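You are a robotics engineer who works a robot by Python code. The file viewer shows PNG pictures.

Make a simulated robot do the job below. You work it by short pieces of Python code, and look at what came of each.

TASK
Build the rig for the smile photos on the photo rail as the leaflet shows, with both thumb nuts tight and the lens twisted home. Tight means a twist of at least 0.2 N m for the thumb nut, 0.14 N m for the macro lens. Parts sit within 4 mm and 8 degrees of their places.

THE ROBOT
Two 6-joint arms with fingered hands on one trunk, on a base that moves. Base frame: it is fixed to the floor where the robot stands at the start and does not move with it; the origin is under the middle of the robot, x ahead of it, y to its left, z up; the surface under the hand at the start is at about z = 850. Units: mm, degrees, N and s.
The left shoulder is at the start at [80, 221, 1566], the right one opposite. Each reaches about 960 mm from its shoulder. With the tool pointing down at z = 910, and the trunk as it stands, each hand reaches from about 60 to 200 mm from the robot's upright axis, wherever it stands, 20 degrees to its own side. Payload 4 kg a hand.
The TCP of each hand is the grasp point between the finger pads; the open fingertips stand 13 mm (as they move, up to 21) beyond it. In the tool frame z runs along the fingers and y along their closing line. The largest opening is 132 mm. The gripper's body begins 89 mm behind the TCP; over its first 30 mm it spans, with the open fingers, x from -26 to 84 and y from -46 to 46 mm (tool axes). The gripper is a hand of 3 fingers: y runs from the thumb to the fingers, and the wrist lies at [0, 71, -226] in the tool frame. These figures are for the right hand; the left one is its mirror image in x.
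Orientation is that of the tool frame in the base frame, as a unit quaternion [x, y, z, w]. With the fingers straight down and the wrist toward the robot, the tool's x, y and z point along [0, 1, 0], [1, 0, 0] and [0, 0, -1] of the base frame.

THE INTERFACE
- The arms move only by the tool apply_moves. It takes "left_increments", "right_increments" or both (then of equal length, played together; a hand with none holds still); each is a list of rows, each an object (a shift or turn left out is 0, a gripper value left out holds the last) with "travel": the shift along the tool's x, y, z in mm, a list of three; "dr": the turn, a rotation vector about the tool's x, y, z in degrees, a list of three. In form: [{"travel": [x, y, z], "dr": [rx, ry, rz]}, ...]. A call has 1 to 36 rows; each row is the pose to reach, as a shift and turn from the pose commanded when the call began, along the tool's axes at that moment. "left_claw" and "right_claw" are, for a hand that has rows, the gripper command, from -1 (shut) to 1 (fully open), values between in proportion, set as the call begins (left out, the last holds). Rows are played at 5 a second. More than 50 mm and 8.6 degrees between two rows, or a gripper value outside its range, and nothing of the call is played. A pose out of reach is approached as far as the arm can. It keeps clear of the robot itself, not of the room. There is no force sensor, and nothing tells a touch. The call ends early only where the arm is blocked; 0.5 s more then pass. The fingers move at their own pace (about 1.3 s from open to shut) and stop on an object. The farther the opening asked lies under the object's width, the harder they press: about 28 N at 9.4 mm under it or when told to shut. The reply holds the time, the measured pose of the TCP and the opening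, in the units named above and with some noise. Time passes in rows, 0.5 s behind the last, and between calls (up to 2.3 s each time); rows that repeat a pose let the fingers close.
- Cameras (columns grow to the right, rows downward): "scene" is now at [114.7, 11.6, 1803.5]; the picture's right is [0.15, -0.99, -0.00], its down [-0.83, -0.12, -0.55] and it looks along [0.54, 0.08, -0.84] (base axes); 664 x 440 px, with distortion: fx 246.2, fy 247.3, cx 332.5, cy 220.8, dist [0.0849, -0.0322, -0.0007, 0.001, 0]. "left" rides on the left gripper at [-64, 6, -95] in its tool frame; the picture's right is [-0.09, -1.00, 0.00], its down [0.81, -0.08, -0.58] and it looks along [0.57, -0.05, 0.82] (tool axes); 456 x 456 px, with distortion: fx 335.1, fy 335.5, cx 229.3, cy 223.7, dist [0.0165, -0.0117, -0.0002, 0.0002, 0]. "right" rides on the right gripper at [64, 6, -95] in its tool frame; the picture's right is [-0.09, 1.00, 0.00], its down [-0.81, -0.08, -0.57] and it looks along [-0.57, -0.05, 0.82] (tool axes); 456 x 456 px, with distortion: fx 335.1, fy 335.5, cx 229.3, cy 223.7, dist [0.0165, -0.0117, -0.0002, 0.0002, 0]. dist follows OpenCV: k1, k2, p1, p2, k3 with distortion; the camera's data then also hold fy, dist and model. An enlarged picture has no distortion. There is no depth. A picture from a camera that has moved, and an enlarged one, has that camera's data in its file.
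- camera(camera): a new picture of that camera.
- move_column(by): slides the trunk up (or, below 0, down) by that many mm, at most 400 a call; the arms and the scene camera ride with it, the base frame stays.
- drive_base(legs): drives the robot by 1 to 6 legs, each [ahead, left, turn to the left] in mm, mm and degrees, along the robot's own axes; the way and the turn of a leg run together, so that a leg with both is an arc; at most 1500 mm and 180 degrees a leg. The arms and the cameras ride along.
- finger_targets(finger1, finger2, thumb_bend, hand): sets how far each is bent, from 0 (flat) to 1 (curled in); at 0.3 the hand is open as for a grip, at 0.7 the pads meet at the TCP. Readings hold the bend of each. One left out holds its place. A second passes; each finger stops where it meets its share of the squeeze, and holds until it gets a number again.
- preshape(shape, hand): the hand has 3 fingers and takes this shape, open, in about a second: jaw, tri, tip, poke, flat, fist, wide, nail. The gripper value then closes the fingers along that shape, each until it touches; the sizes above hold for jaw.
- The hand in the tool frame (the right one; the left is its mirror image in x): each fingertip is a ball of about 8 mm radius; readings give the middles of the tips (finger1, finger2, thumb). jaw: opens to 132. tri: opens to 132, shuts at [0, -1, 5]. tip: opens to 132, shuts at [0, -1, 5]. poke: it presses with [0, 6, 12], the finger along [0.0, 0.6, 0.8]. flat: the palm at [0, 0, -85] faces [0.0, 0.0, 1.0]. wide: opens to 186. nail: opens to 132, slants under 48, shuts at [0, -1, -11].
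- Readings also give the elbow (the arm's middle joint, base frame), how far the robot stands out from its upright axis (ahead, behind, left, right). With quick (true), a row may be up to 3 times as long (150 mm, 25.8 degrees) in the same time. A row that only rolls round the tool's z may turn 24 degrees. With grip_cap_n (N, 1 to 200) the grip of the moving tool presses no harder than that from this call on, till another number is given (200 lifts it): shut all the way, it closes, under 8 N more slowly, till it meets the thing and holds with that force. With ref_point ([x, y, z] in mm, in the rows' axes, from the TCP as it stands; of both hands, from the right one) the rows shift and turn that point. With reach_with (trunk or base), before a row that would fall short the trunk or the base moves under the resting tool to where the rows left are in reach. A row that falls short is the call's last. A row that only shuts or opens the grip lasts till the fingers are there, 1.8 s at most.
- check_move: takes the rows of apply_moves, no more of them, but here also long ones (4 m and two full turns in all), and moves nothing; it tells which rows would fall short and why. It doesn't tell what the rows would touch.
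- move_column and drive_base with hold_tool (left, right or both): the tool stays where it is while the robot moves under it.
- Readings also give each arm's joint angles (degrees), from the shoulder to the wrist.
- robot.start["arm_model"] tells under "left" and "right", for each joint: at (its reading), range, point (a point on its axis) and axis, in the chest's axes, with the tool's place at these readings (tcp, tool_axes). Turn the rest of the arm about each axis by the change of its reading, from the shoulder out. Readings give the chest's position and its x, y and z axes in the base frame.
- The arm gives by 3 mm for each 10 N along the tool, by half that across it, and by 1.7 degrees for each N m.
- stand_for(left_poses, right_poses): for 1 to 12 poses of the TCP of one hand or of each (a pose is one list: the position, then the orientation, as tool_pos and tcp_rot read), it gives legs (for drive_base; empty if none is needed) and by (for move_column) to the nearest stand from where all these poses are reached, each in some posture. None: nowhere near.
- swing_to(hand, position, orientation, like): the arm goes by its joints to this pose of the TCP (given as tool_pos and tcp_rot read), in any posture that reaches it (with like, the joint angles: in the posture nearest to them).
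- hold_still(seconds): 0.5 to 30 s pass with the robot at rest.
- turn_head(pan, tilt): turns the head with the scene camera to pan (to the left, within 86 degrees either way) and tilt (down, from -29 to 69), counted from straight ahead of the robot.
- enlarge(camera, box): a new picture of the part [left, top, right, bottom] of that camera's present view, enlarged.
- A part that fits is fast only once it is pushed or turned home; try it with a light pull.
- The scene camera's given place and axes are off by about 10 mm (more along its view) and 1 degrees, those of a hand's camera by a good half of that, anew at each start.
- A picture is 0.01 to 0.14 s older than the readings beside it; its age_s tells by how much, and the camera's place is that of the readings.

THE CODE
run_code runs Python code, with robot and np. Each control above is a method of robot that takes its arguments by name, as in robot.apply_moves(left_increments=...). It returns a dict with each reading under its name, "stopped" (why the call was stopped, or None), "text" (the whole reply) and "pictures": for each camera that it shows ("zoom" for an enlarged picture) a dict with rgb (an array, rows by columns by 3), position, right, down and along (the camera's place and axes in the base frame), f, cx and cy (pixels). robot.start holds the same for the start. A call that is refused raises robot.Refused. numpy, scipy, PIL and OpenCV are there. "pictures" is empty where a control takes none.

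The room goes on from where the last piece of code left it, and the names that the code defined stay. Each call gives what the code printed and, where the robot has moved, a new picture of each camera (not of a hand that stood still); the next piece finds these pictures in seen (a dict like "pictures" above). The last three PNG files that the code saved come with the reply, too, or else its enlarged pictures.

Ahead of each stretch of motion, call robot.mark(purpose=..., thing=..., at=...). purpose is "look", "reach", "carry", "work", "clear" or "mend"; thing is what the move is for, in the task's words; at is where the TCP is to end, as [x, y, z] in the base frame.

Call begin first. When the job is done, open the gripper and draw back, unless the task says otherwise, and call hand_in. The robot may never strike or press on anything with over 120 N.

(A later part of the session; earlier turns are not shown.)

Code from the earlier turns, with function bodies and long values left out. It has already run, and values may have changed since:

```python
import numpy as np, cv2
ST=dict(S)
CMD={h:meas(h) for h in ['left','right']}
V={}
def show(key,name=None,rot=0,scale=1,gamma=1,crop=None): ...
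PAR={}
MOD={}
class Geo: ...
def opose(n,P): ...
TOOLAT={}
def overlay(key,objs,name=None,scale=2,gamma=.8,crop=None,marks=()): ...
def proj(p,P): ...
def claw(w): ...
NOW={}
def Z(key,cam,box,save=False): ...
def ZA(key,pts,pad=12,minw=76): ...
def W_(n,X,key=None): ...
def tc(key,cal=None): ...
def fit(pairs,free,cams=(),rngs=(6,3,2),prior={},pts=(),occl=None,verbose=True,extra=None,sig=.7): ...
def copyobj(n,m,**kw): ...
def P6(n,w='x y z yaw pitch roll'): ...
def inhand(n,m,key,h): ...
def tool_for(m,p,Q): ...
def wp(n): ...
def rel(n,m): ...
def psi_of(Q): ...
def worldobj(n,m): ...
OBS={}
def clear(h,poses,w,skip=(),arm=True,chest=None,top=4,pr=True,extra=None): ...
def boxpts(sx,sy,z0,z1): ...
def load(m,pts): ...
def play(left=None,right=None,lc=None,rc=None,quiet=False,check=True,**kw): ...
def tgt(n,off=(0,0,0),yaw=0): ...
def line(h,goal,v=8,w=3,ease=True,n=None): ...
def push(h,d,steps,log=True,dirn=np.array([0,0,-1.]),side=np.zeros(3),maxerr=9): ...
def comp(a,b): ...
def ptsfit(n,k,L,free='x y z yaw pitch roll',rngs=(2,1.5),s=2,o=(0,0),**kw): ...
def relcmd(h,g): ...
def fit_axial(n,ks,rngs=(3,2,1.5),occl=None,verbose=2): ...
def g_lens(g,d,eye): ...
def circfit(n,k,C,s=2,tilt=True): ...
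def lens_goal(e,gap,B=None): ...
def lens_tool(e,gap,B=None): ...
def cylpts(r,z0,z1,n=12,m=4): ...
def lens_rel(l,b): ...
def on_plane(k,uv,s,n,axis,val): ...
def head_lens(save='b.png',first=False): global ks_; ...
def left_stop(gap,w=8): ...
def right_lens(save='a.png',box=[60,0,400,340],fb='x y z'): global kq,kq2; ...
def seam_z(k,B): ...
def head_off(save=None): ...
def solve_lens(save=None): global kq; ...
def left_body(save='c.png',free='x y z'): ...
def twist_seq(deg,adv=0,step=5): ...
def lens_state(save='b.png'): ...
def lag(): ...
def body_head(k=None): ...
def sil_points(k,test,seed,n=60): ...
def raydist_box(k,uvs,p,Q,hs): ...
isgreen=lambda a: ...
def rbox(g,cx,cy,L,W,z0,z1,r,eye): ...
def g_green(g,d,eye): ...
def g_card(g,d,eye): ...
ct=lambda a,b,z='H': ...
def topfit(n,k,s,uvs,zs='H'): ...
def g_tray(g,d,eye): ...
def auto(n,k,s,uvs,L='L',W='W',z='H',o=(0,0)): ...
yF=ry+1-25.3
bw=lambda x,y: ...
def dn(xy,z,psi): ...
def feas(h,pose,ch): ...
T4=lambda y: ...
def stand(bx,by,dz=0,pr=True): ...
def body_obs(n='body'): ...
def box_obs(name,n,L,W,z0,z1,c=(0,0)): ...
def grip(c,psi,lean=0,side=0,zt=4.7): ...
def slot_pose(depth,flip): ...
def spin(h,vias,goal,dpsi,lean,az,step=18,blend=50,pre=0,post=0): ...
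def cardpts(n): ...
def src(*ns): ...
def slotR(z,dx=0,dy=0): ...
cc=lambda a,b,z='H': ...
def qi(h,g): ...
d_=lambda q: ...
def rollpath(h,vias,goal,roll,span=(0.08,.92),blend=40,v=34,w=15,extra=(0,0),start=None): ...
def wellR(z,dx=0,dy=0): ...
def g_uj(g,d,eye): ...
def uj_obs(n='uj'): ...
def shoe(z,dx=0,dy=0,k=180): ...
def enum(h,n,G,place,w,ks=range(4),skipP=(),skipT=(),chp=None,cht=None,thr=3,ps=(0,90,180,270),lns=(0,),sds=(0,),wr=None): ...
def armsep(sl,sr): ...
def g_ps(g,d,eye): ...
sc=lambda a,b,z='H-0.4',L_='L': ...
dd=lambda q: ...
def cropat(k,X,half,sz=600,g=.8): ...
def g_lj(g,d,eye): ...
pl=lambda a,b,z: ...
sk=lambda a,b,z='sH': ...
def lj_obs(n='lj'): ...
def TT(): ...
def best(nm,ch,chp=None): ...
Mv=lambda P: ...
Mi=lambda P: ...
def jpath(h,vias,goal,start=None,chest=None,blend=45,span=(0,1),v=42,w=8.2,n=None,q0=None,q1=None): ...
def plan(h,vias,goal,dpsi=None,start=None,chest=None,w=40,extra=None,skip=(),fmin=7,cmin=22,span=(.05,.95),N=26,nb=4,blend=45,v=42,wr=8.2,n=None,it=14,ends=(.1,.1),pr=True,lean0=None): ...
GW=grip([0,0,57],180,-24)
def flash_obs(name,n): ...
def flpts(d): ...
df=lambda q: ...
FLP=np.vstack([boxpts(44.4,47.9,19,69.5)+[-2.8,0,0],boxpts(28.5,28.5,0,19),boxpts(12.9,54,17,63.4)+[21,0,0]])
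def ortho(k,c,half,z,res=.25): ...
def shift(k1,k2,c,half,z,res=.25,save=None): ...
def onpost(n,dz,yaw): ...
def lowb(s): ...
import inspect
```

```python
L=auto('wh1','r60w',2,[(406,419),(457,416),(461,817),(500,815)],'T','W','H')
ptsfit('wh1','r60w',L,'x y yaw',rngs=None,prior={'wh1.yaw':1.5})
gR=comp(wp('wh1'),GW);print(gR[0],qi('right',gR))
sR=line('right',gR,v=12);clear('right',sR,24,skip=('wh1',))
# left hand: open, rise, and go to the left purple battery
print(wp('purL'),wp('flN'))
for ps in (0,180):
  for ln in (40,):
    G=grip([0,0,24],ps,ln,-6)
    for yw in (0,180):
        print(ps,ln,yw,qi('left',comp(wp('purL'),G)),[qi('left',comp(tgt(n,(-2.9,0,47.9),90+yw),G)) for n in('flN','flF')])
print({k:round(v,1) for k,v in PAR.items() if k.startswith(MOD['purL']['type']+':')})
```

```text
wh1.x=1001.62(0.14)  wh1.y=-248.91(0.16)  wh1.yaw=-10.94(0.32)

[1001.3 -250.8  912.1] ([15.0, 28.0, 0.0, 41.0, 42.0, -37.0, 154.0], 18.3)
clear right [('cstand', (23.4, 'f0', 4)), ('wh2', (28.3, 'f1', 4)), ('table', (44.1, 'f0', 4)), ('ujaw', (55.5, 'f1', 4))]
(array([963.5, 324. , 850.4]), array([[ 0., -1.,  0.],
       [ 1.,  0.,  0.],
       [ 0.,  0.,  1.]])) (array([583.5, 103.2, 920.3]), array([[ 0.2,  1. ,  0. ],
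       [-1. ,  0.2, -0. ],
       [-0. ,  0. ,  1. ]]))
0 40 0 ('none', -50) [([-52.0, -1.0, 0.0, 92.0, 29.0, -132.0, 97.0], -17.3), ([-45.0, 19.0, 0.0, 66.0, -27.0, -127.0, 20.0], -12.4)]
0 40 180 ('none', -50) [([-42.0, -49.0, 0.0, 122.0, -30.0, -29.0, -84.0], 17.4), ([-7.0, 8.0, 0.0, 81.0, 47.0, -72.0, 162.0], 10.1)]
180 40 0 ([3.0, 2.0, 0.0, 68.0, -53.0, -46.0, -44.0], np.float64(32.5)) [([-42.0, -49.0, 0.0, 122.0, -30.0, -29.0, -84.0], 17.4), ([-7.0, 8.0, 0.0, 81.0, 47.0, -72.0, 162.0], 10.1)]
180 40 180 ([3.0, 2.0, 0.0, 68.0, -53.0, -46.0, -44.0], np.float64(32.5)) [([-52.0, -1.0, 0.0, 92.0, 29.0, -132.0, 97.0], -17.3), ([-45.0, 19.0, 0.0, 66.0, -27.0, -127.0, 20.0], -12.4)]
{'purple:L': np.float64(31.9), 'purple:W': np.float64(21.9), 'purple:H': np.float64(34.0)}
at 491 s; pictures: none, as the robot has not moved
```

```python
PAR['flN.z']=922.;flash_obs('flashN','flN')
for h,n in (('left','purL'),('right','purR')):
  for ps in (0,180):
    for ln in (40,-40):
      G=grip([0,0,24],ps,ln,-6);q=qi(h,comp(wp(n),G))
      if q[1]<0: print(h,ps,ln,'x',q);continue
      print(h,ps,ln,q)
      for m in ('flN','flF'):
        for yw in (0,180):
            gg=comp(tgt(m,(-2.9,0,47.9+10),90+yw),G);q=qi(h,gg)
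            if q[1]>0: print('     ',m,yw,q,round(psi_of(gg[1])))
for m in ('flN','flF'):
    for yw in (0,180):
        gg=comp(tgt(m,(22.5,0,21.6+20),yw),GW);print(m,yw,qi('right',gg),round(psi_of(gg[1])))
```

```text
left 0 40 x ('none', -50)
left 0 -40 ([19.0, 4.0, 0.0, 65.0, 54.0, -59.0, 31.0], np.float64(40.4))
      flN 0 ([-4.0, -36.0, 0.0, 120.0, 44.0, -107.0, 9.0], 8.1) 13
left 180 40 ([3.0, 2.0, 0.0, 68.0, -53.0, -46.0, -44.0], np.float64(32.5))
      flN 0 ([-42.0, -49.0, 0.0, 125.0, -29.0, -30.0, -85.0], 16.7) -167
      flF 0 ([-7.0, 8.0, 0.0, 83.0, 47.0, -74.0, 163.0], 8.8) 142
left 180 -40 x ('none', -50)
right 0 40 ([10.0, 31.0, 0.0, 25.0, 39.0, -89.0, -14.0], np.float64(13.2))
      flN 180 ([-83.0, 3.0, 0.0, 89.0, -49.0, -104.0, -138.0], np.float64(7.9)) -167
      flF 0 ([-14.0, -3.0, 0.0, 96.0, 50.0, -93.0, 33.0], 21.6) -38
      flF 180 ([-42.0, 38.0, 0.0, 37.0, -44.0, -99.0, -118.0], 16.2) 142
right 0 -40 x ('none', -50)
right 180 40 x ('none', -50)
right 180 -40 ([6.0, 7.0, 0.0, 62.0, 37.0, -26.0, -170.0], 1.6)
      flN 0 ([-41.0, -31.0, 0.0, 118.0, 20.0, -40.0, -149.0], 23.1) -167
      flF 0 ([-29.0, -12.0, 0.0, 105.0, -23.0, -47.0, -92.0], np.float64(24.4)) 142
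flN 0 ([-83.0, -14.0, 0.0, 113.0, -42.0, -124.0, -32.0], -9.4) 103
flN 180 ([-39.0, -8.0, 0.0, 108.0, 47.0, -100.0, 129.0], 15.3) -77
flF 0 ([-44.0, 14.0, 0.0, 83.0, -35.0, -130.0, -18.0], -14.8) 52
flF 180 ([-15.0, 7.0, 0.0, 91.0, 42.0, -80.0, 147.0], 25.4) -128
at 491 s; pictures: none, as the robot has not moved
```

```python
GPL=grip([0,0,24],0,-40,-6)
gl=comp(wp('purL'),GPL);print(gl[0],gl[1]);clear('left',[gl],52,skip=('purL',))
for dz in (30,13,8):
    gg=comp(tgt('flN',(-2.9,0,47.9+dz),90),GPL);print(dz,qi('left',gg));clear('left',[gg],34)
for f in ([12,24,5],[-12,24,5],[0,-24,4]): print(GPL[0]+GPL[1]@np.array(f,float))
p0,Q0=CMD['left'];st=(p0+[0,0,32],Q0)
pre=(gl[0]+[0,0,48],gl[1])
sL=plan('left',[st[0]+[5,30,40]],pre,start=st,w=60,cmin=20)
print(len(sL))
```

```text
[960.5 323.7 878. ] [[-0.8  0.   0.6]
 [ 0.1  1.   0.1]
 [-0.6  0.1 -0.8]]
clear left [('table', (11.6, 'f0', 0)), ('leaflet', (42.5, 't0', 0)), ('gW', (78.2, 'forearm', 0)), ('bodyeye', (86.9, 'forearm', 0))]
30 ([-4.0, -37.0, 0.0, 124.0, 45.0, -109.0, 11.0], 5.9)
clear left [('flashN', (19.0, 'f0', 0)), ('flashNh', (31.6, 't0', 0)), ('postN', (72.9, 'f0', 0)), ('bodylens', (76.6, 'f1', 0))]
13 ([-4.0, -36.0, 0.0, 121.0, 45.0, -107.0, 9.0], 7.8)
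clear left [('flashN', (2.1, 'f0', 0)), ('flashNh', (17.4, 't0', 0)), ('postN', (56.3, 'f0', 0)), ('bodylens', (68.9, 'f1', 0))]
8 ([-4.0, -36.0, 0.0, 120.0, 44.0, -107.0, 9.0], 8.3)
clear left [('flashN', (-2.7, 'f0', 0)), ('flashNh', (14.0, 't0', 0)), ('postN', (51.5, 'f0', 0)), ('bodylens', (67.0, 'f1', 0))]
[24.7  9.  18.6]
[23.1 -9.4 34. ]
[-23.9   0.4  22. ]
left rows 11 min margin 6 at 0 max step 15 elbow 248 minJ4 77 end q [ 19.1   1.1   0.   77.3  50.5 -64.7  39.1]
clear left [('flashF', (23.2, 't0', 0)), ('purL', (32.0, 't0', 9)), ('body', (38.1, 'f2', 1))]
11
at 491 s; pictures: none, as the robot has not moved
```

```python
GPL=grip([0,0,22.3],0,-42,-5)
gl=comp(wp('purL'),GPL);pre=(gl[0]+[0,0,45],gl[1])
p0,Q0=CMD['left'];st=(p0+[0,0,32],Q0)
sL=plan('left',[st[0]+[5,30,40]],pre,start=st,w=64,cmin=20)
sL0=[(p0+[0,0,1],Q0),(p0+[0,0,2],Q0),(p0+[0,0,13],Q0),st]
robot.mark(purpose='clear',thing='far flash',at=[float(v) for v in st[0]])
play(left=sL0[:2],lc=claw(65),quiet=True)
print(ST['left_gripper_width'])
robot.mark(purpose='reach',thing='white card and purple battery',at=[float(v) for v in gR[0]])
play(left=sL0[2:]+sL,right=line('right',gR,v=10))
Z('r61z','right',[130,60,330,260]);overlay('r61z',['wh1'],'a.png')
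V['l64']=robot.camera(camera='left')['pictures']['left'];TOOLAT['l64']=dict(NOW)
overlay('l64',['purL'],'b.png')
ZA('s64f',np.array([W_('flF',[a,b,c]) for a in(-30,30) for b in (-30,30) for c in (-50,70)]))
overlay('s64f',['flF','sF'],'c.png',scale=1.5)
```

```text
left rows 11 min margin 6 at 0 max step 15 elbow 247 minJ4 76 end q [ 19.9   0.9   0.   75.6  53.5 -63.6  35.1]
clear left [('flashF', (23.5, 't0', 0)), ('purL', (29.4, 'f0', 8)), ('body', (36.1, 'f2', 1))]
62.4
left pos [956.8 321.6 921.9] err [-3.5 -2.2  0.7] rot err [0.05, -0.11, 0.15] w 64.4 t 495.9
right pos [1001.3 -249.9  913.9] err [0.  0.9 1.8] rot err [-0.11, 0.15, -0.14] w 24.6 t 495.9
at 496 s; pictures: scene, right, left, a.png, b.png, c.png
```

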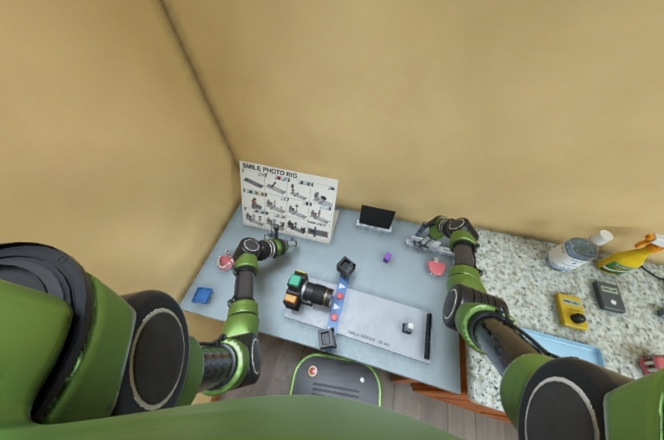

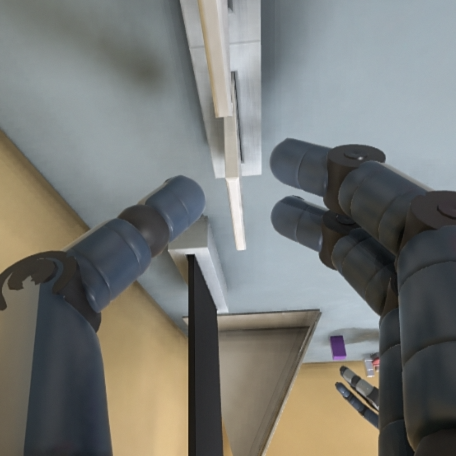

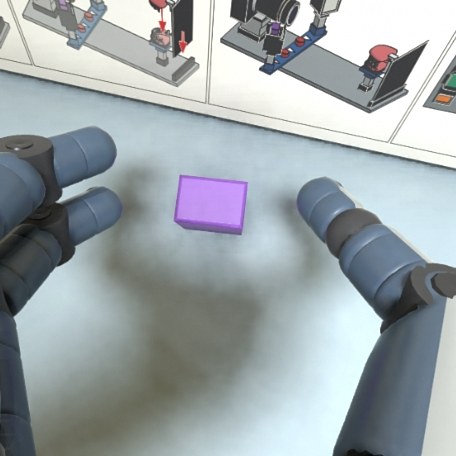

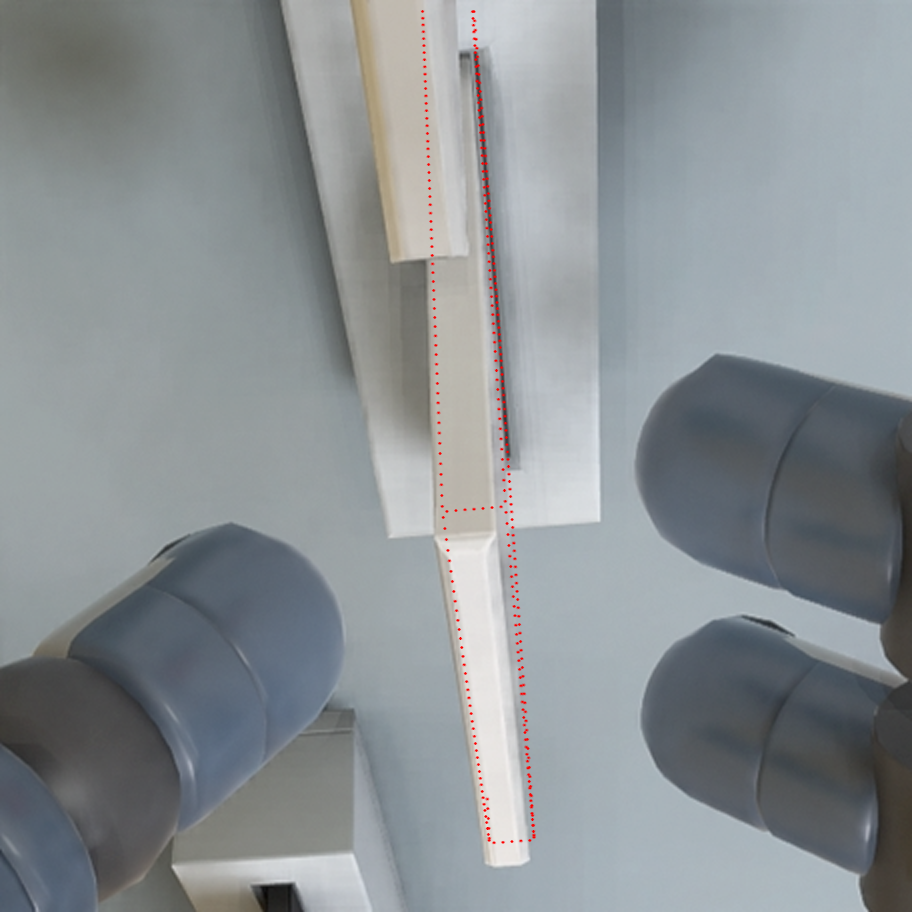

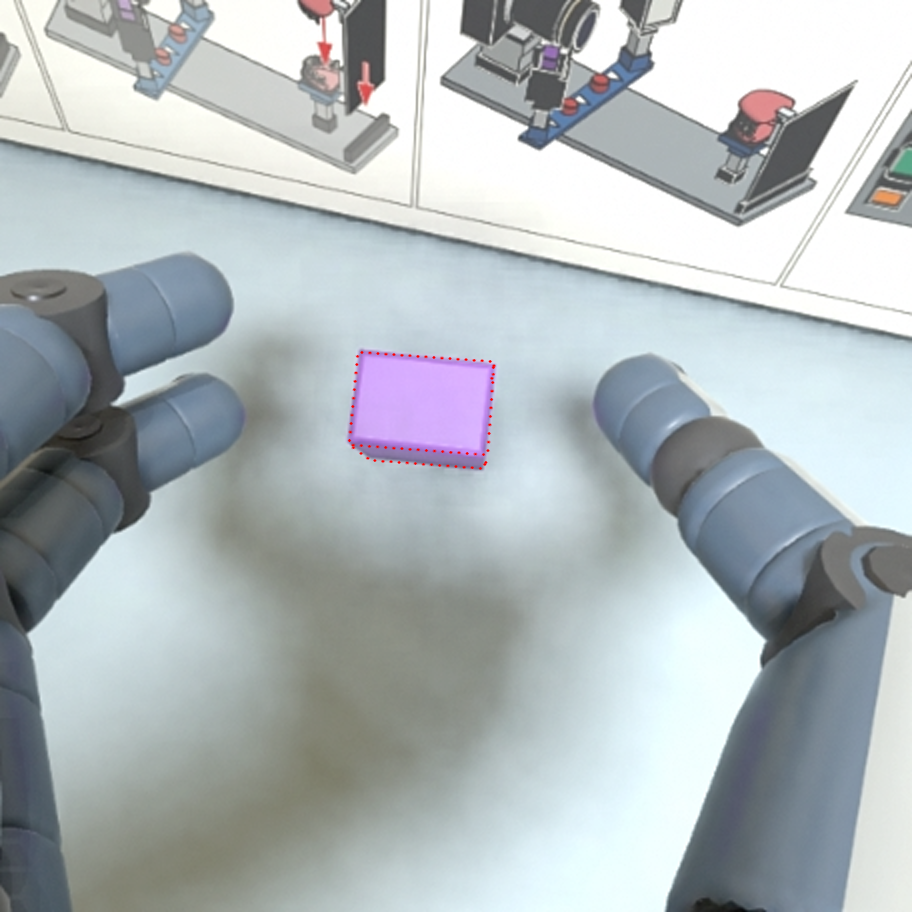

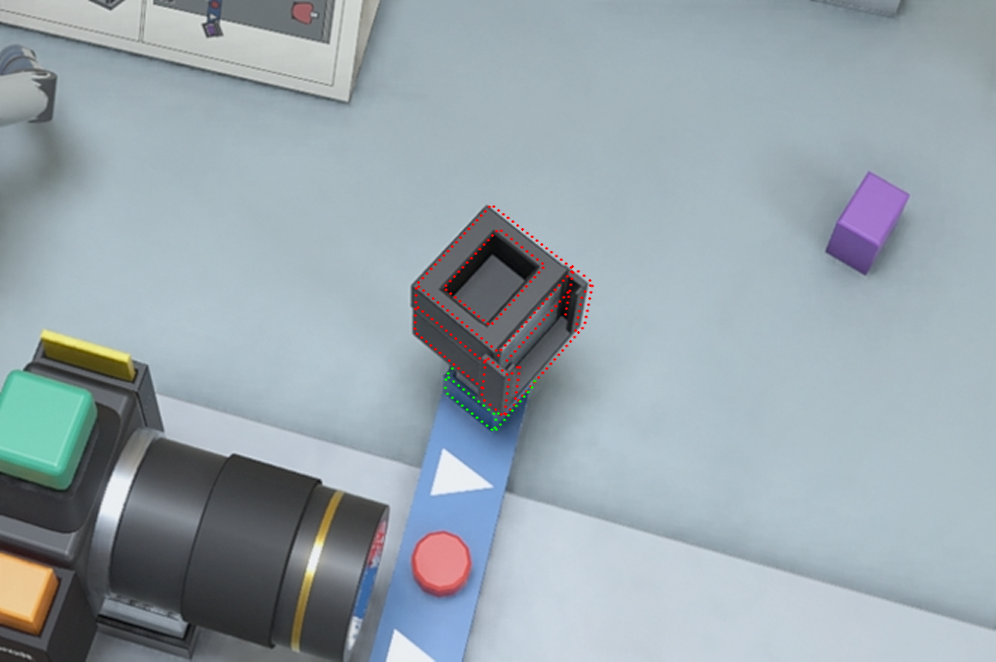

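```python
L=auto('wh1','r61z',2,[(435,538),(495,534),(484,866),(529,864)],'T','W','H')
copyobj('wh1','whA');ptsfit('whA','r61z',L,'x y z yaw',rngs=None,prior={'whA.yaw':1.5,'whA.z':2})
p,Q=wp('whA');tp,T=NOW['right'];print('tcp in card',Q.T@(tp-p),[Q.T@(tp+T@np.array(f)-p) for f in ST['right_fingertips']])
ZA('l64p',np.array([W_('purL',[a,b,c]) for a in(-17,17) for b in (-12,12) for c in (0,34)]))
fit([('purL','l64p')],P6('purL','x y yaw'),rngs=(8,4,2));overlay('l64p',['purL'],'a.png')
```

```text
whA.x=1002.16(0.22)  whA.y=-249.25(0.82)  whA.z=853.18(0.58)  whA.yaw=-10.88(0.28)

tcp in card [-0.7 -0.8 60.7] [array([-20.8,  -9.5,  51. ]), array([-20.8,  11.8,  60.6]), array([20.7,  1. , 56.8])]
purL.x=963.34(0.01)  purL.y=323.86(0.01)  purL.yaw=85.96(0.06)
purL/l64p n219 m0.50
at 496 s; pictures: a.png
```

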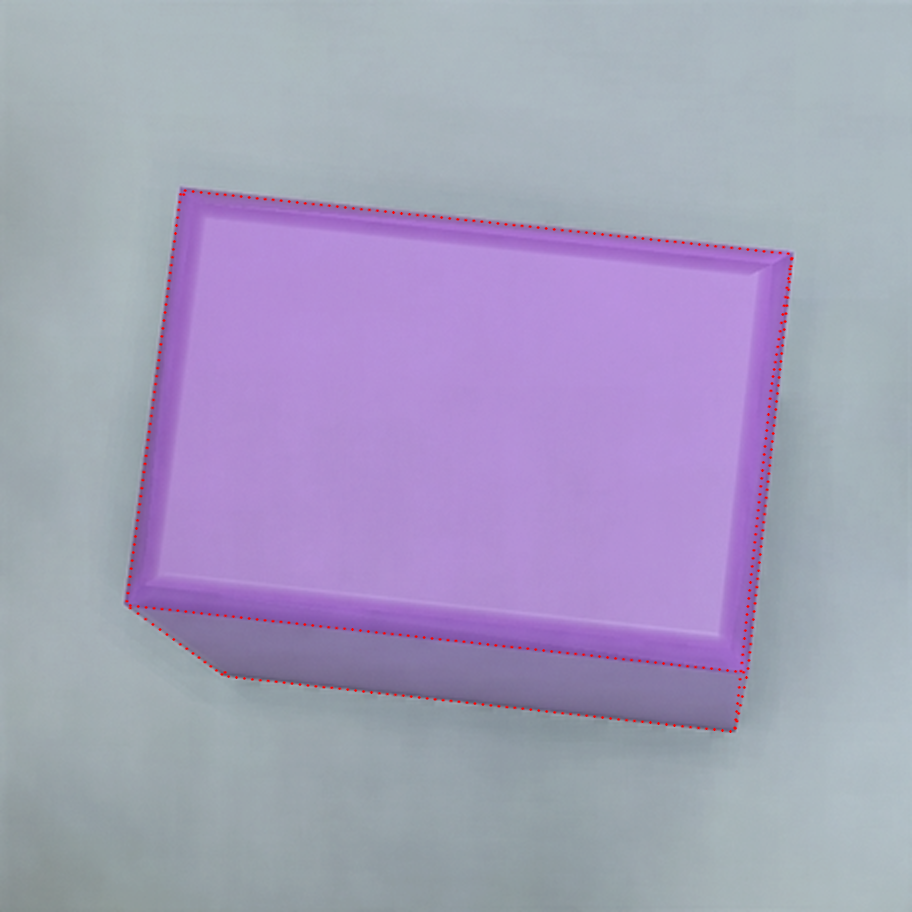

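```python
def togo(h,g):
    tp,T=NOW[h];c,C=CMD[h];return c+(g[0]-tp),g[1]@T.T@C
gl=togo('left',comp(wp('purL'),GPL));print(gl[0])
robot.mark(purpose='reach',thing='white card and purple battery',at=[float(v) for v in gl[0]])
sL=line('left',gl,v=11)
pr_=(CMD['right'][0]+wp('whA')[1]@[.5,0,0],CMD['right'][1])
play(left=sL,right=[pr_]*len(sL),lc=claw(44),rc=-1)
print(ST['right_fingertips'])
Z('r62z','right',[130,60,330,260]);overlay('r62z',['whA'],'a.png')
Z('l65z','left',[130,110,330,310]);overlay('l65z',['purL'],'b.png')
```

```text
[963.7 326.  875.5]
left pos [963.2 322.8 876.1] err [-0.5 -3.2  0.6] rot err [0.16, -0.22, 0.09] w 45.0 t 497.7
right pos [1000.8 -249.7  913.4] err [-0.9  1.2  1.3] rot err [-0.09, 0.23, -0.1] w 1.3 t 497.7
[[11.5, 6.2, 5.3], [-11.7, 6.7, 4.3], [0.0, -7.3, 2.3]]
at 498 s; pictures: scene, right, left, a.png, b.png
```

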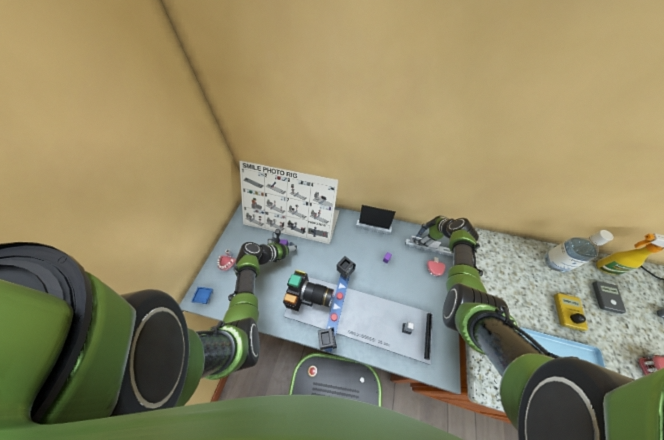

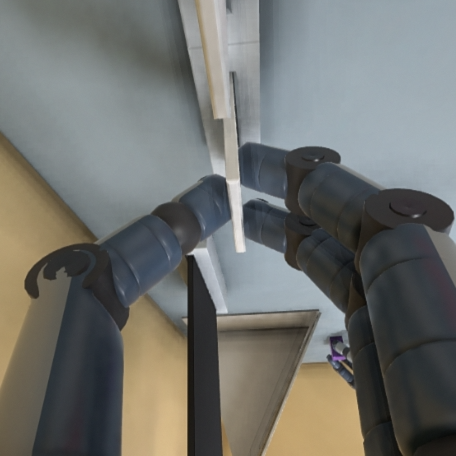

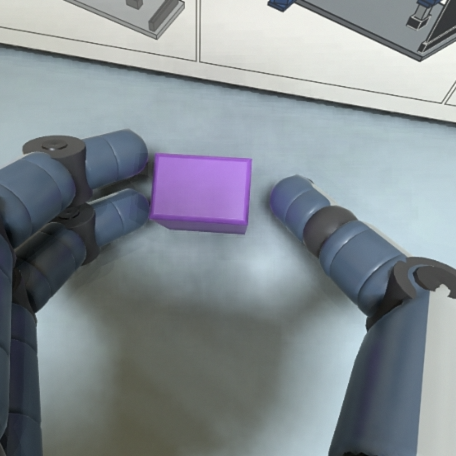

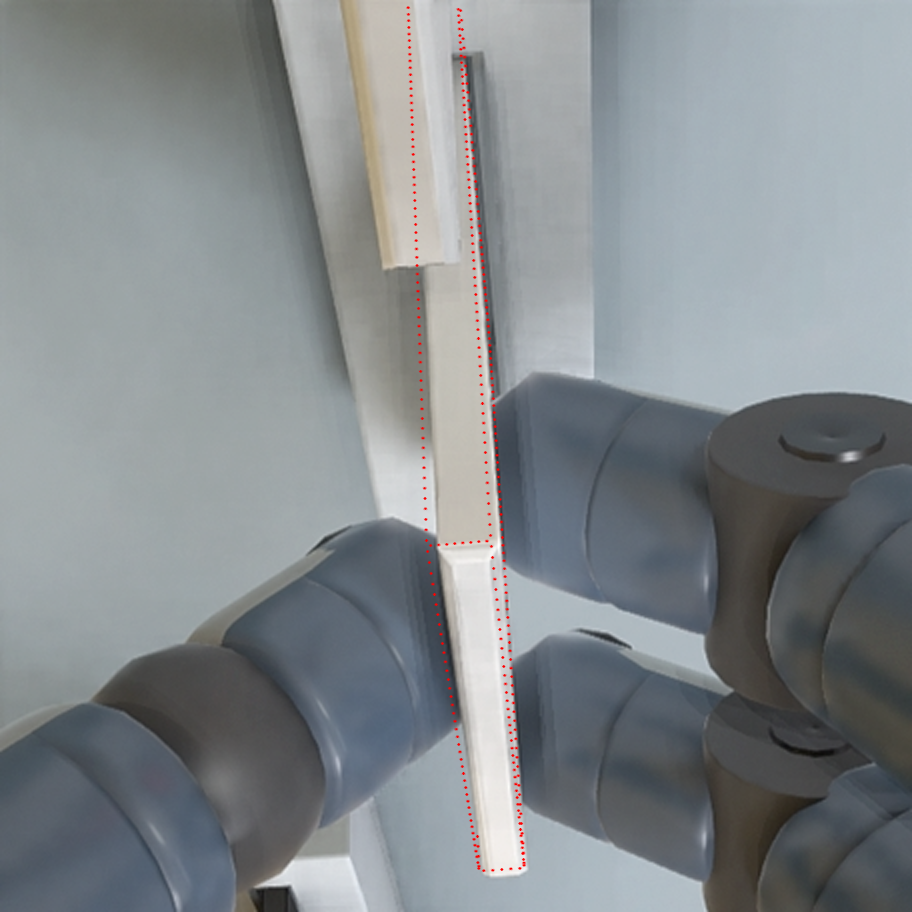

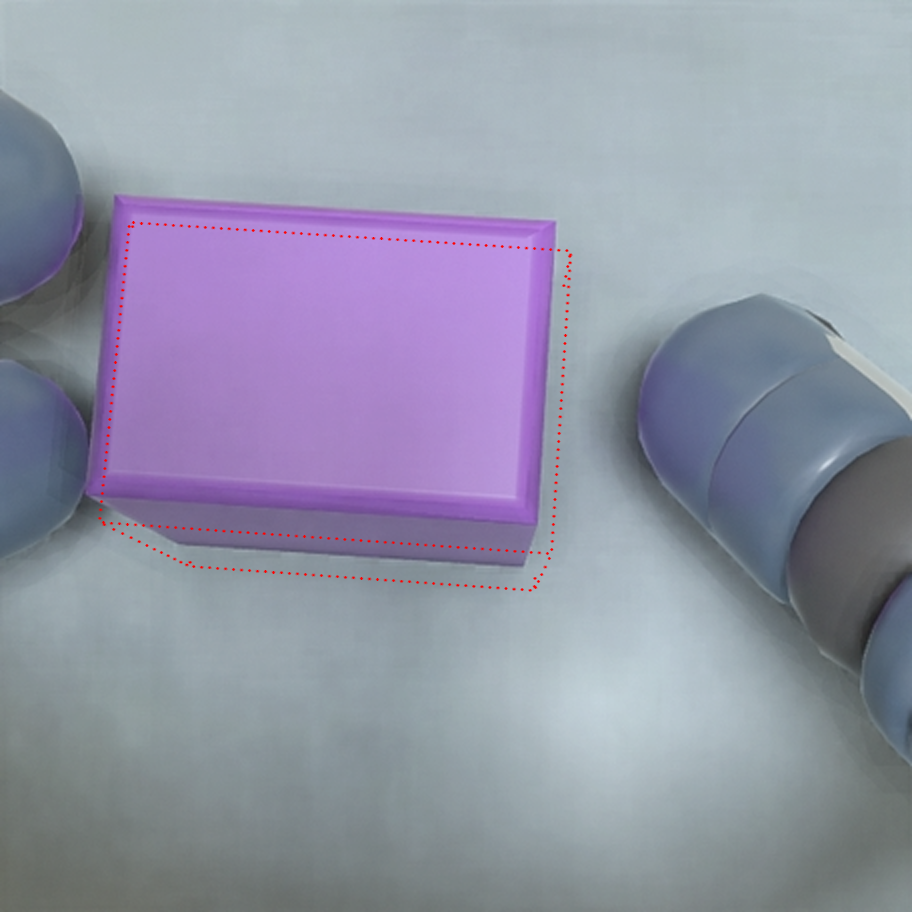

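```python
copyobj('purL','pA');fit([('pA','l65z')],P6('pA','x y z yaw'),rngs=(18,8,3,2),prior={'pA.z':1.5})
p,Q=wp('pA');tp,T=NOW['left'];print('tcp in battery',Q.T@(tp-p),GPL[0],[Q.T@(tp+T@np.array(f)-p) for f in ST['left_fingertips']])
L=auto('whA','r62z',2,[(439,546),(500,543),(481,877),(527,875)],'T','W','H')
ptsfit('whA','r62z',L,'x y z yaw',rngs=None,prior={'whA.yaw':1.5,'whA.z':1})
inhand('whA','wH','r62z','right');print(opose('wH',PAR))
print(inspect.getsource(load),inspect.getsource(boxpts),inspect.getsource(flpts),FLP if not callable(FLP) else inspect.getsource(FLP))
print({k:round(float(v),1) for k,v in PAR.items() if k.startswith(MOD['flN']['type']+':')});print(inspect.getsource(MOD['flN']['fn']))
overlay('l65z',['pA'],'b.png')
```

```text
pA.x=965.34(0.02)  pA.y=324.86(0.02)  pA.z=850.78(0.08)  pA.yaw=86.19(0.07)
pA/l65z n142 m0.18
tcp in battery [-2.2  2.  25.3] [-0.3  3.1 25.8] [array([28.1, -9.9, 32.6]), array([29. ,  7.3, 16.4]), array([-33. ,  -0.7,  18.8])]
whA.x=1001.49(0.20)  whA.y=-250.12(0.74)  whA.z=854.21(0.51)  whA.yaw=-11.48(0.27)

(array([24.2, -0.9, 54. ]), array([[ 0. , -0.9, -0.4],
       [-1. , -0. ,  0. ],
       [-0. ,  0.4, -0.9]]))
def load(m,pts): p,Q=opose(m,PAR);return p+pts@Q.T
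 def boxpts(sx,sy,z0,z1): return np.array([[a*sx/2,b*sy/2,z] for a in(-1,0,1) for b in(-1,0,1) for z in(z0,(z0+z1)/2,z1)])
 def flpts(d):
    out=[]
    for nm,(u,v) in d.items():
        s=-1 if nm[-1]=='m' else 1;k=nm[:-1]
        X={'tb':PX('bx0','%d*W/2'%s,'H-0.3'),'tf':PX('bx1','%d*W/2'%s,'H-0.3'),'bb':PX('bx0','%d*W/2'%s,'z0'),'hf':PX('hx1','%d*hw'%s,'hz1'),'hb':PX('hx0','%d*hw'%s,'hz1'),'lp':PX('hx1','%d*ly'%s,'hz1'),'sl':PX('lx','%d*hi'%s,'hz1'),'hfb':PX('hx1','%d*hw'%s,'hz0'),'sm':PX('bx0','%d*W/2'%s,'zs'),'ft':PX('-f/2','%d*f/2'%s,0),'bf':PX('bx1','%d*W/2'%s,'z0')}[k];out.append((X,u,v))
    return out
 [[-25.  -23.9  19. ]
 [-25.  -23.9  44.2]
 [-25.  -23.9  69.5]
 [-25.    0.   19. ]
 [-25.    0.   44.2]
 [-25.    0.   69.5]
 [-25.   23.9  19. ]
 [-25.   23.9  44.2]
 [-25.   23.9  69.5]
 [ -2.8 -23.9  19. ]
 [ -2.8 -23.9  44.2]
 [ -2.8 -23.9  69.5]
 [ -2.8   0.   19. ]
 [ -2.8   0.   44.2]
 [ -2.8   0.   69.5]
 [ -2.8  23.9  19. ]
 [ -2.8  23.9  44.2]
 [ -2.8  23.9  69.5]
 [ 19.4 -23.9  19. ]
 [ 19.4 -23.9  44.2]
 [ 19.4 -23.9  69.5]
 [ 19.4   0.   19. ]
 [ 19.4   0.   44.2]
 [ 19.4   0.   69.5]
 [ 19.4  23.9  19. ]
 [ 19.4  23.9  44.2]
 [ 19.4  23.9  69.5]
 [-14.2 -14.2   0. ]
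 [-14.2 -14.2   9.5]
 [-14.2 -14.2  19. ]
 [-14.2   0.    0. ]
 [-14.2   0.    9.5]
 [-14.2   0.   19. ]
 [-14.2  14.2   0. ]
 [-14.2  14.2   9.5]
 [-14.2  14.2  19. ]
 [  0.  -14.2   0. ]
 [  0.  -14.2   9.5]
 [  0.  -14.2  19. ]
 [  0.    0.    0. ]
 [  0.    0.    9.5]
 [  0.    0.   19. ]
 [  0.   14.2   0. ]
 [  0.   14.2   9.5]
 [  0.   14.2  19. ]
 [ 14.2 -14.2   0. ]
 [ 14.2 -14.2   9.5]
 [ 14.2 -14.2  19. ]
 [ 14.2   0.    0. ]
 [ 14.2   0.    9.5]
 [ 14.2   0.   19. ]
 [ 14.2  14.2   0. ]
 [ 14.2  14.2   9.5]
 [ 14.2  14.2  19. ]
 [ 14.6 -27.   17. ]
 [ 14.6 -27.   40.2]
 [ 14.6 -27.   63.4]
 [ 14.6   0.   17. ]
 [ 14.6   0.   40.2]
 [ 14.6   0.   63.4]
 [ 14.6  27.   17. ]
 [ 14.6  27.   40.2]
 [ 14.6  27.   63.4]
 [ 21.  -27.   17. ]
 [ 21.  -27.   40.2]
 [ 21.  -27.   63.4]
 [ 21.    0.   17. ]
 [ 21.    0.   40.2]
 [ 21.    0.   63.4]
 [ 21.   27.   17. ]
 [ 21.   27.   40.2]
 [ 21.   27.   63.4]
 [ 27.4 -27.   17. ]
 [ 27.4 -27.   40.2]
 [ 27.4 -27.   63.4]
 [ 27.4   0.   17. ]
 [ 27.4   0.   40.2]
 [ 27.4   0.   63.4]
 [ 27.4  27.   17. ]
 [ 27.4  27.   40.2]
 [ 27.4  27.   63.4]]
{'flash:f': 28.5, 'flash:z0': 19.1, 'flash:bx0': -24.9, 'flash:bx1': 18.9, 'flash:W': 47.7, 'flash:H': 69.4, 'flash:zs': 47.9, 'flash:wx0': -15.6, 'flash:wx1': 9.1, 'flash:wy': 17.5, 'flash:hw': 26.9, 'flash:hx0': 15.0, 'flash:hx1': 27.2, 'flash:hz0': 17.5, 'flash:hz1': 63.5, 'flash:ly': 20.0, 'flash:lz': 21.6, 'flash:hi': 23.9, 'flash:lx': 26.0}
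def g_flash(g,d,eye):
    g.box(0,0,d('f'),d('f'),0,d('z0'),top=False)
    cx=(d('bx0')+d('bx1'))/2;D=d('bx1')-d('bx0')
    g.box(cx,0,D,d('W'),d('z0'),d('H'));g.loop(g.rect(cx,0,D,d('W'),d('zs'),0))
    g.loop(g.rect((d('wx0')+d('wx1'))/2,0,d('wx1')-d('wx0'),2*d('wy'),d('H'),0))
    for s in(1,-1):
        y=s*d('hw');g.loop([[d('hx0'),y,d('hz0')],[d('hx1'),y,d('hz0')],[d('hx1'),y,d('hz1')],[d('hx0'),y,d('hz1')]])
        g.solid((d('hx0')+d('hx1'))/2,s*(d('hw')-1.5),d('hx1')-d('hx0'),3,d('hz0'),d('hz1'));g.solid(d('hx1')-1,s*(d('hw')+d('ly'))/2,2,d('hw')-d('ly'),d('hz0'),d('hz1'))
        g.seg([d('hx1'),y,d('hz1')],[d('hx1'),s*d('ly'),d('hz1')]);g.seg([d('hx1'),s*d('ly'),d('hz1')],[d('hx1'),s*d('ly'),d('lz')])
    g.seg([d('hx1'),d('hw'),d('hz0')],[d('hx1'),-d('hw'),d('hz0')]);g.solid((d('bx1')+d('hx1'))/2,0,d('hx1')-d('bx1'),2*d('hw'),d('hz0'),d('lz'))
at 498 s; pictures: b.png
```

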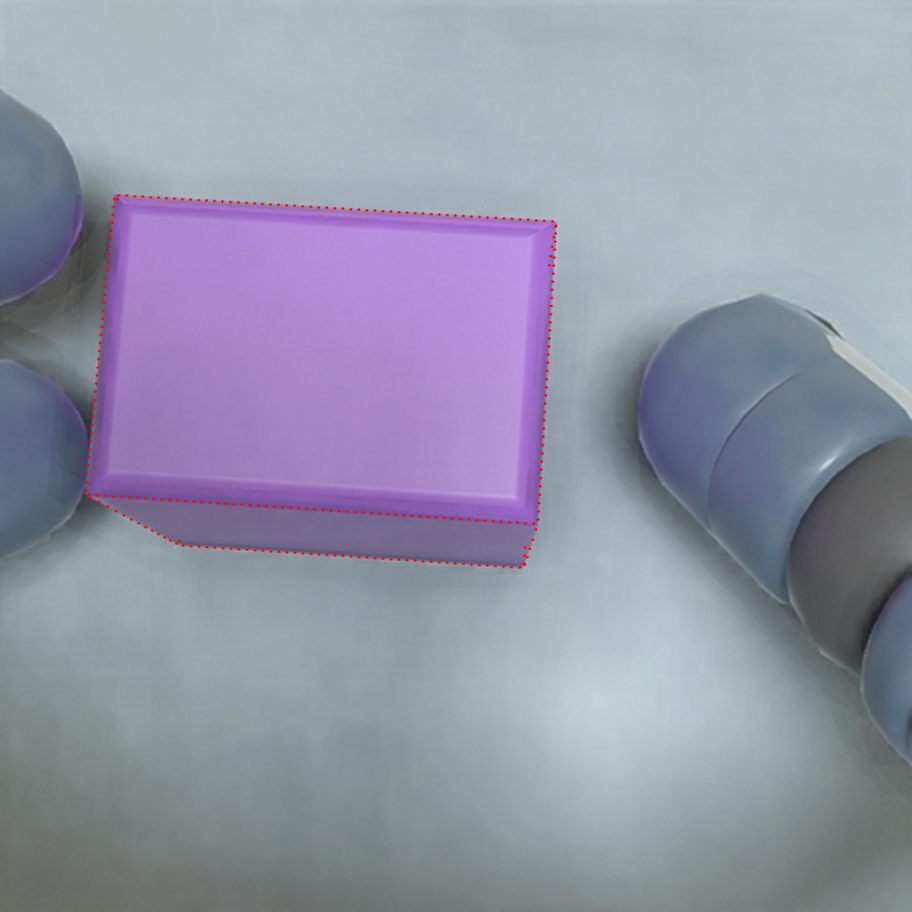

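```python
for k in ('wh1',): OBS.pop(k,None)
CP=boxpts(4.1,47.3,0,65.8)
def inslot(n,dz): return tgt(n,(22.45,0,63.5+dz),180)
gN=tool_for('wH',*inslot('flN',14));print(gN[0],qi('right',gN))
for dz in (14,-30,-42):
    gg=tool_for('wH',*inslot('flN',dz));print(dz,qi('right',gg));clear('right',[gg],4)
p0,Q0=CMD['right'];st=(p0+[0,0,28],Q0)
sR=plan('right',[st[0]+[-15,10,70],gN[0]+[20,-40,22]],gN,start=st,w=4,extra=load('wH',CP),cmin=22)
```

```text
[ 588.3   80.6 1058.7] ([-39.0, -7.0, 0.0, 113.0, 47.0, -104.0, 133.0], 11.2)
14 ([-39.0, -7.0, 0.0, 113.0, 47.0, -104.0, 133.0], 11.2)
clear right [('flashN', (51.3, 'f0', 0)), ('flashNh', (56.0, 'f0', 0)), ('bodylens', (101.7, 'f0', 0)), ('postN', (104.1, 'f0', 0))]
-30 ([-39.0, -8.0, 0.0, 106.0, 46.0, -99.0, 128.0], 16.3)
clear right [('flashN', (10.5, 't0', 0)), ('flashNh', (12.6, 'f0', 0)), ('postN', (61.4, 'f0', 0)), ('bodylens', (64.0, 'cam0', 0))]
-42 ([-39.0, -8.0, 0.0, 105.0, 46.0, -97.0, 126.0], 17.7)
clear right [('flashN', (-1.5, 't0', 0)), ('flashNh', (1.7, 'f0', 0)), ('postN', (50.2, 'f0', 0)), ('bodylens', (52.3, 'cam0', 0))]
right rows 17 min margin 7 at 14 max step 7 elbow 249 minJ4 58 end q [ -39.2   -7.3    0.   113.4   47.2 -103.9  133.3]
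clear right [('flashN', (8.1, 'load', 15)), ('flashNh', (14.1, 'load', 15)), ('wh2', (35.2, 'load', 0))]
at 498 s; pictures: none, as the robot has not moved
```

```python
gN=tool_for('wH',*inslot('flN',18))
sR=plan('right',[st[0]+[-15,10,70],gN[0]+[20,-40,22]],gN,start=st,w=4,extra=load('wH',CP),cmin=22)
sR0=[(p0+[0,0,d],Q0) for d in (4,14,28)]
gl=(CMD['left'][0]+wp('pA')[1]@[2.2,1.2,-.2],CMD['left'][1])
robot.mark(purpose='carry',thing='white card',at=[float(v) for v in gN[0]])
play(left=[gl]*2,right=sR0[:2],quiet=True)
play(left=[gl],right=sR0[2:]+sR,lc=claw(18))
print(ST['left_fingertips'])
V['r63']=robot.camera(camera='right')['pictures']['right'];TOOLAT['r63']=dict(NOW)
Z('r63z','right',[110,0,370,260]);overlay('r63z',['wH','flN'],'a.png');show('r63z','c.png',scale=2,gamma=.6)
Z('l66z','left',[130,110,330,310]);overlay('l66z',['pA'],'b.png')
```

```text
right rows 17 min margin 6 at 14 max step 7 elbow 249 minJ4 58 end q [ -39.2   -7.2    0.   113.9   47.3 -104.4  133.8]
clear right [('flashN', (12.0, 'load', 15)), ('flashNh', (18.1, 'load', 15)), ('wh2', (35.0, 'load', 0))]
left pos [960.6 328.1 876.3] err [-2.1 -0.2  1. ] rot err [0.18, -0.2, 0.03] w 30.0 t 503.6
right pos [ 586.9   81.9 1062.1] err [-1.4  1.3 -0.6] rot err [-0.08, -0.24, -0.04] w 1.3 t 503.6
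[[-12.1, 22.2, 5.1], [12.5, 21.0, 4.7], [-0.3, -20.6, 2.9]]
at 504 s; pictures: scene, right, left, a.png, c.png, b.png
```

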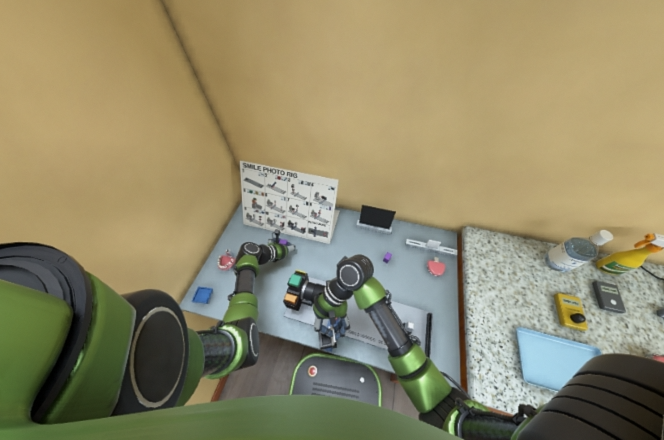

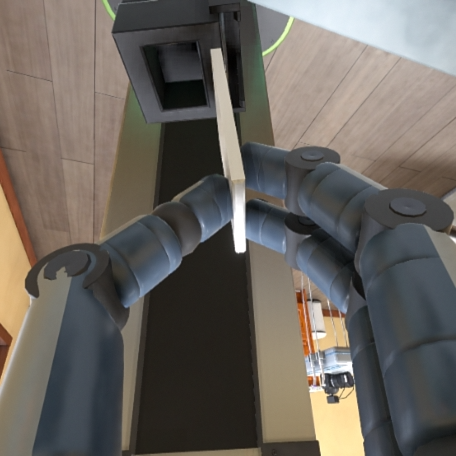

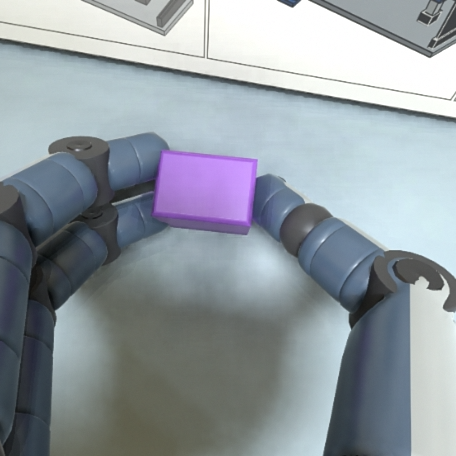

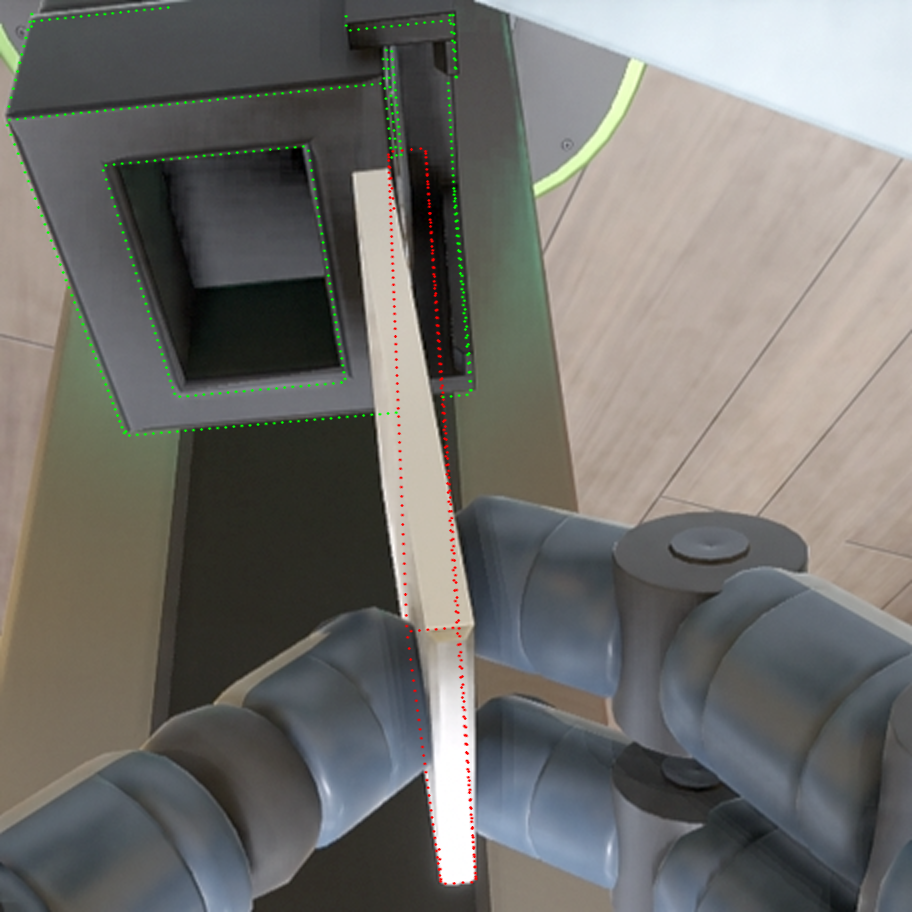

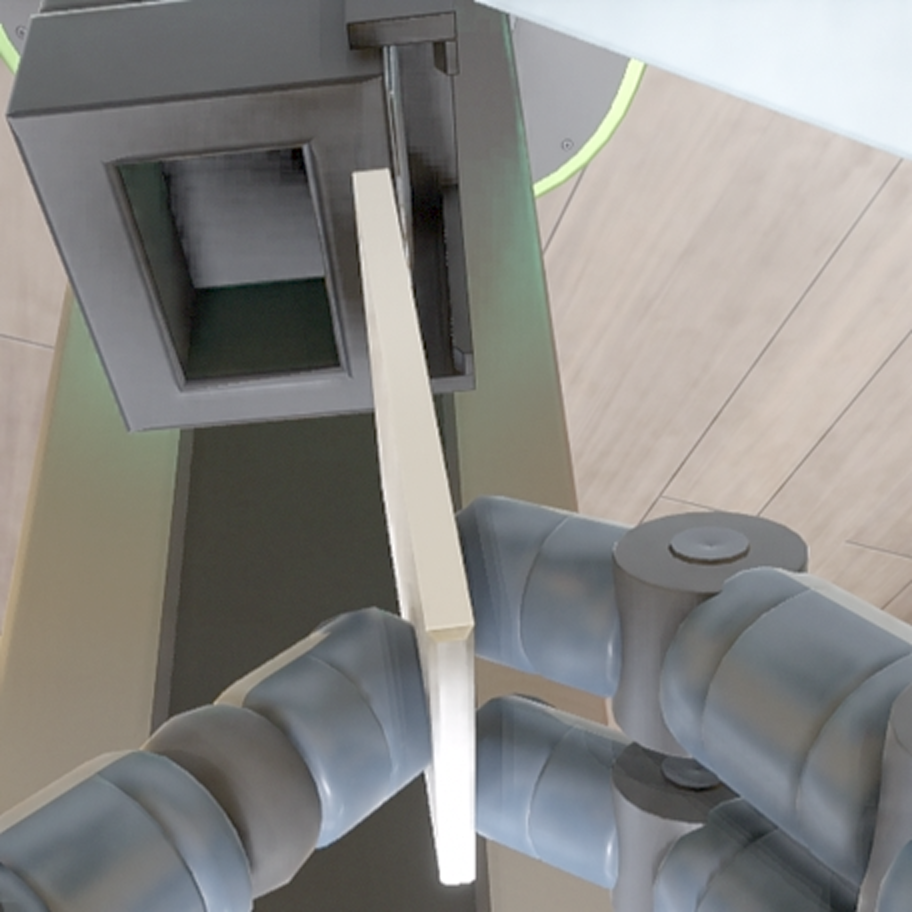

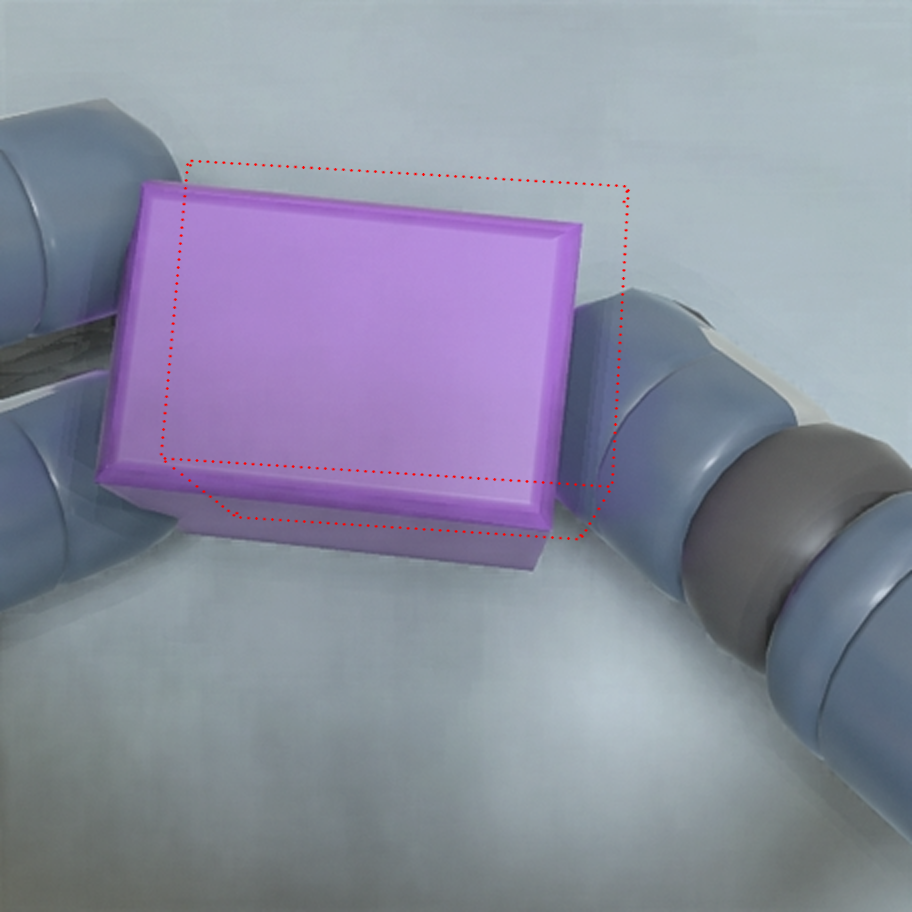

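```python
copyobj('flN','fA')
L=flpts({'tbp':(8,115),'tbm':(128,431),'tfp':(386,73),'hfp':(455,12),'hbp':(347,24),'hfm':(475,389),'lpp':(457,75)})
ptsfit('fA','r63z',L,'x y z yaw',rngs=None,prior={'fA.z':1.5})
worldobj('wH','whA')
L=[(ct(1,-1,0),353,172),(ct(-1,-1,0),388,169),(ct(1,-1),426,630),(ct(-1,-1),473,626),(ct(1,1),441,883),(ct(-1,1),475,882)]
print([np.round(proj(tc('r63z'),W_('whA',X(lambda k:PAR['wh:'+k])))[0]*2) for X,_,_ in L])
ptsfit('whA','r63z',L,rngs=None)
print([np.round(proj(tc('r63z'),W_('whA',X(lambda k:PAR['wh:'+k])))[0]*2) for X,_,_ in L])
print(rel('whA','fA'))
overlay('r63z',['whA','fA'],'a.png',gamma=.6)
```

```text
fA.x=583.94(0.39)  fA.y=102.86(0.16)  fA.z=921.68(0.67)  fA.yaw=-76.71(0.27)

[array([387., 151.]), array([424., 147.]), array([406., 630.]), array([456., 627.]), array([440., 883.]), array([475., 881.])]
whA.x=583.39(0.42)  whA.y=86.74(0.29)  whA.z=1001.79(0.43)  whA.yaw=100.98(0.37)  whA.pitch=-4.77(0.26)  whA.roll=0.54(0.29)

[array([352., 172.]), array([388., 168.]), array([425., 630.]), array([473., 625.]), array([440., 884.]), array([475., 880.])]
(array([15.6, -4.2, 80.1]), array([177.7,  -4.8,   0.5]))
at 504 s; pictures: a.png
```

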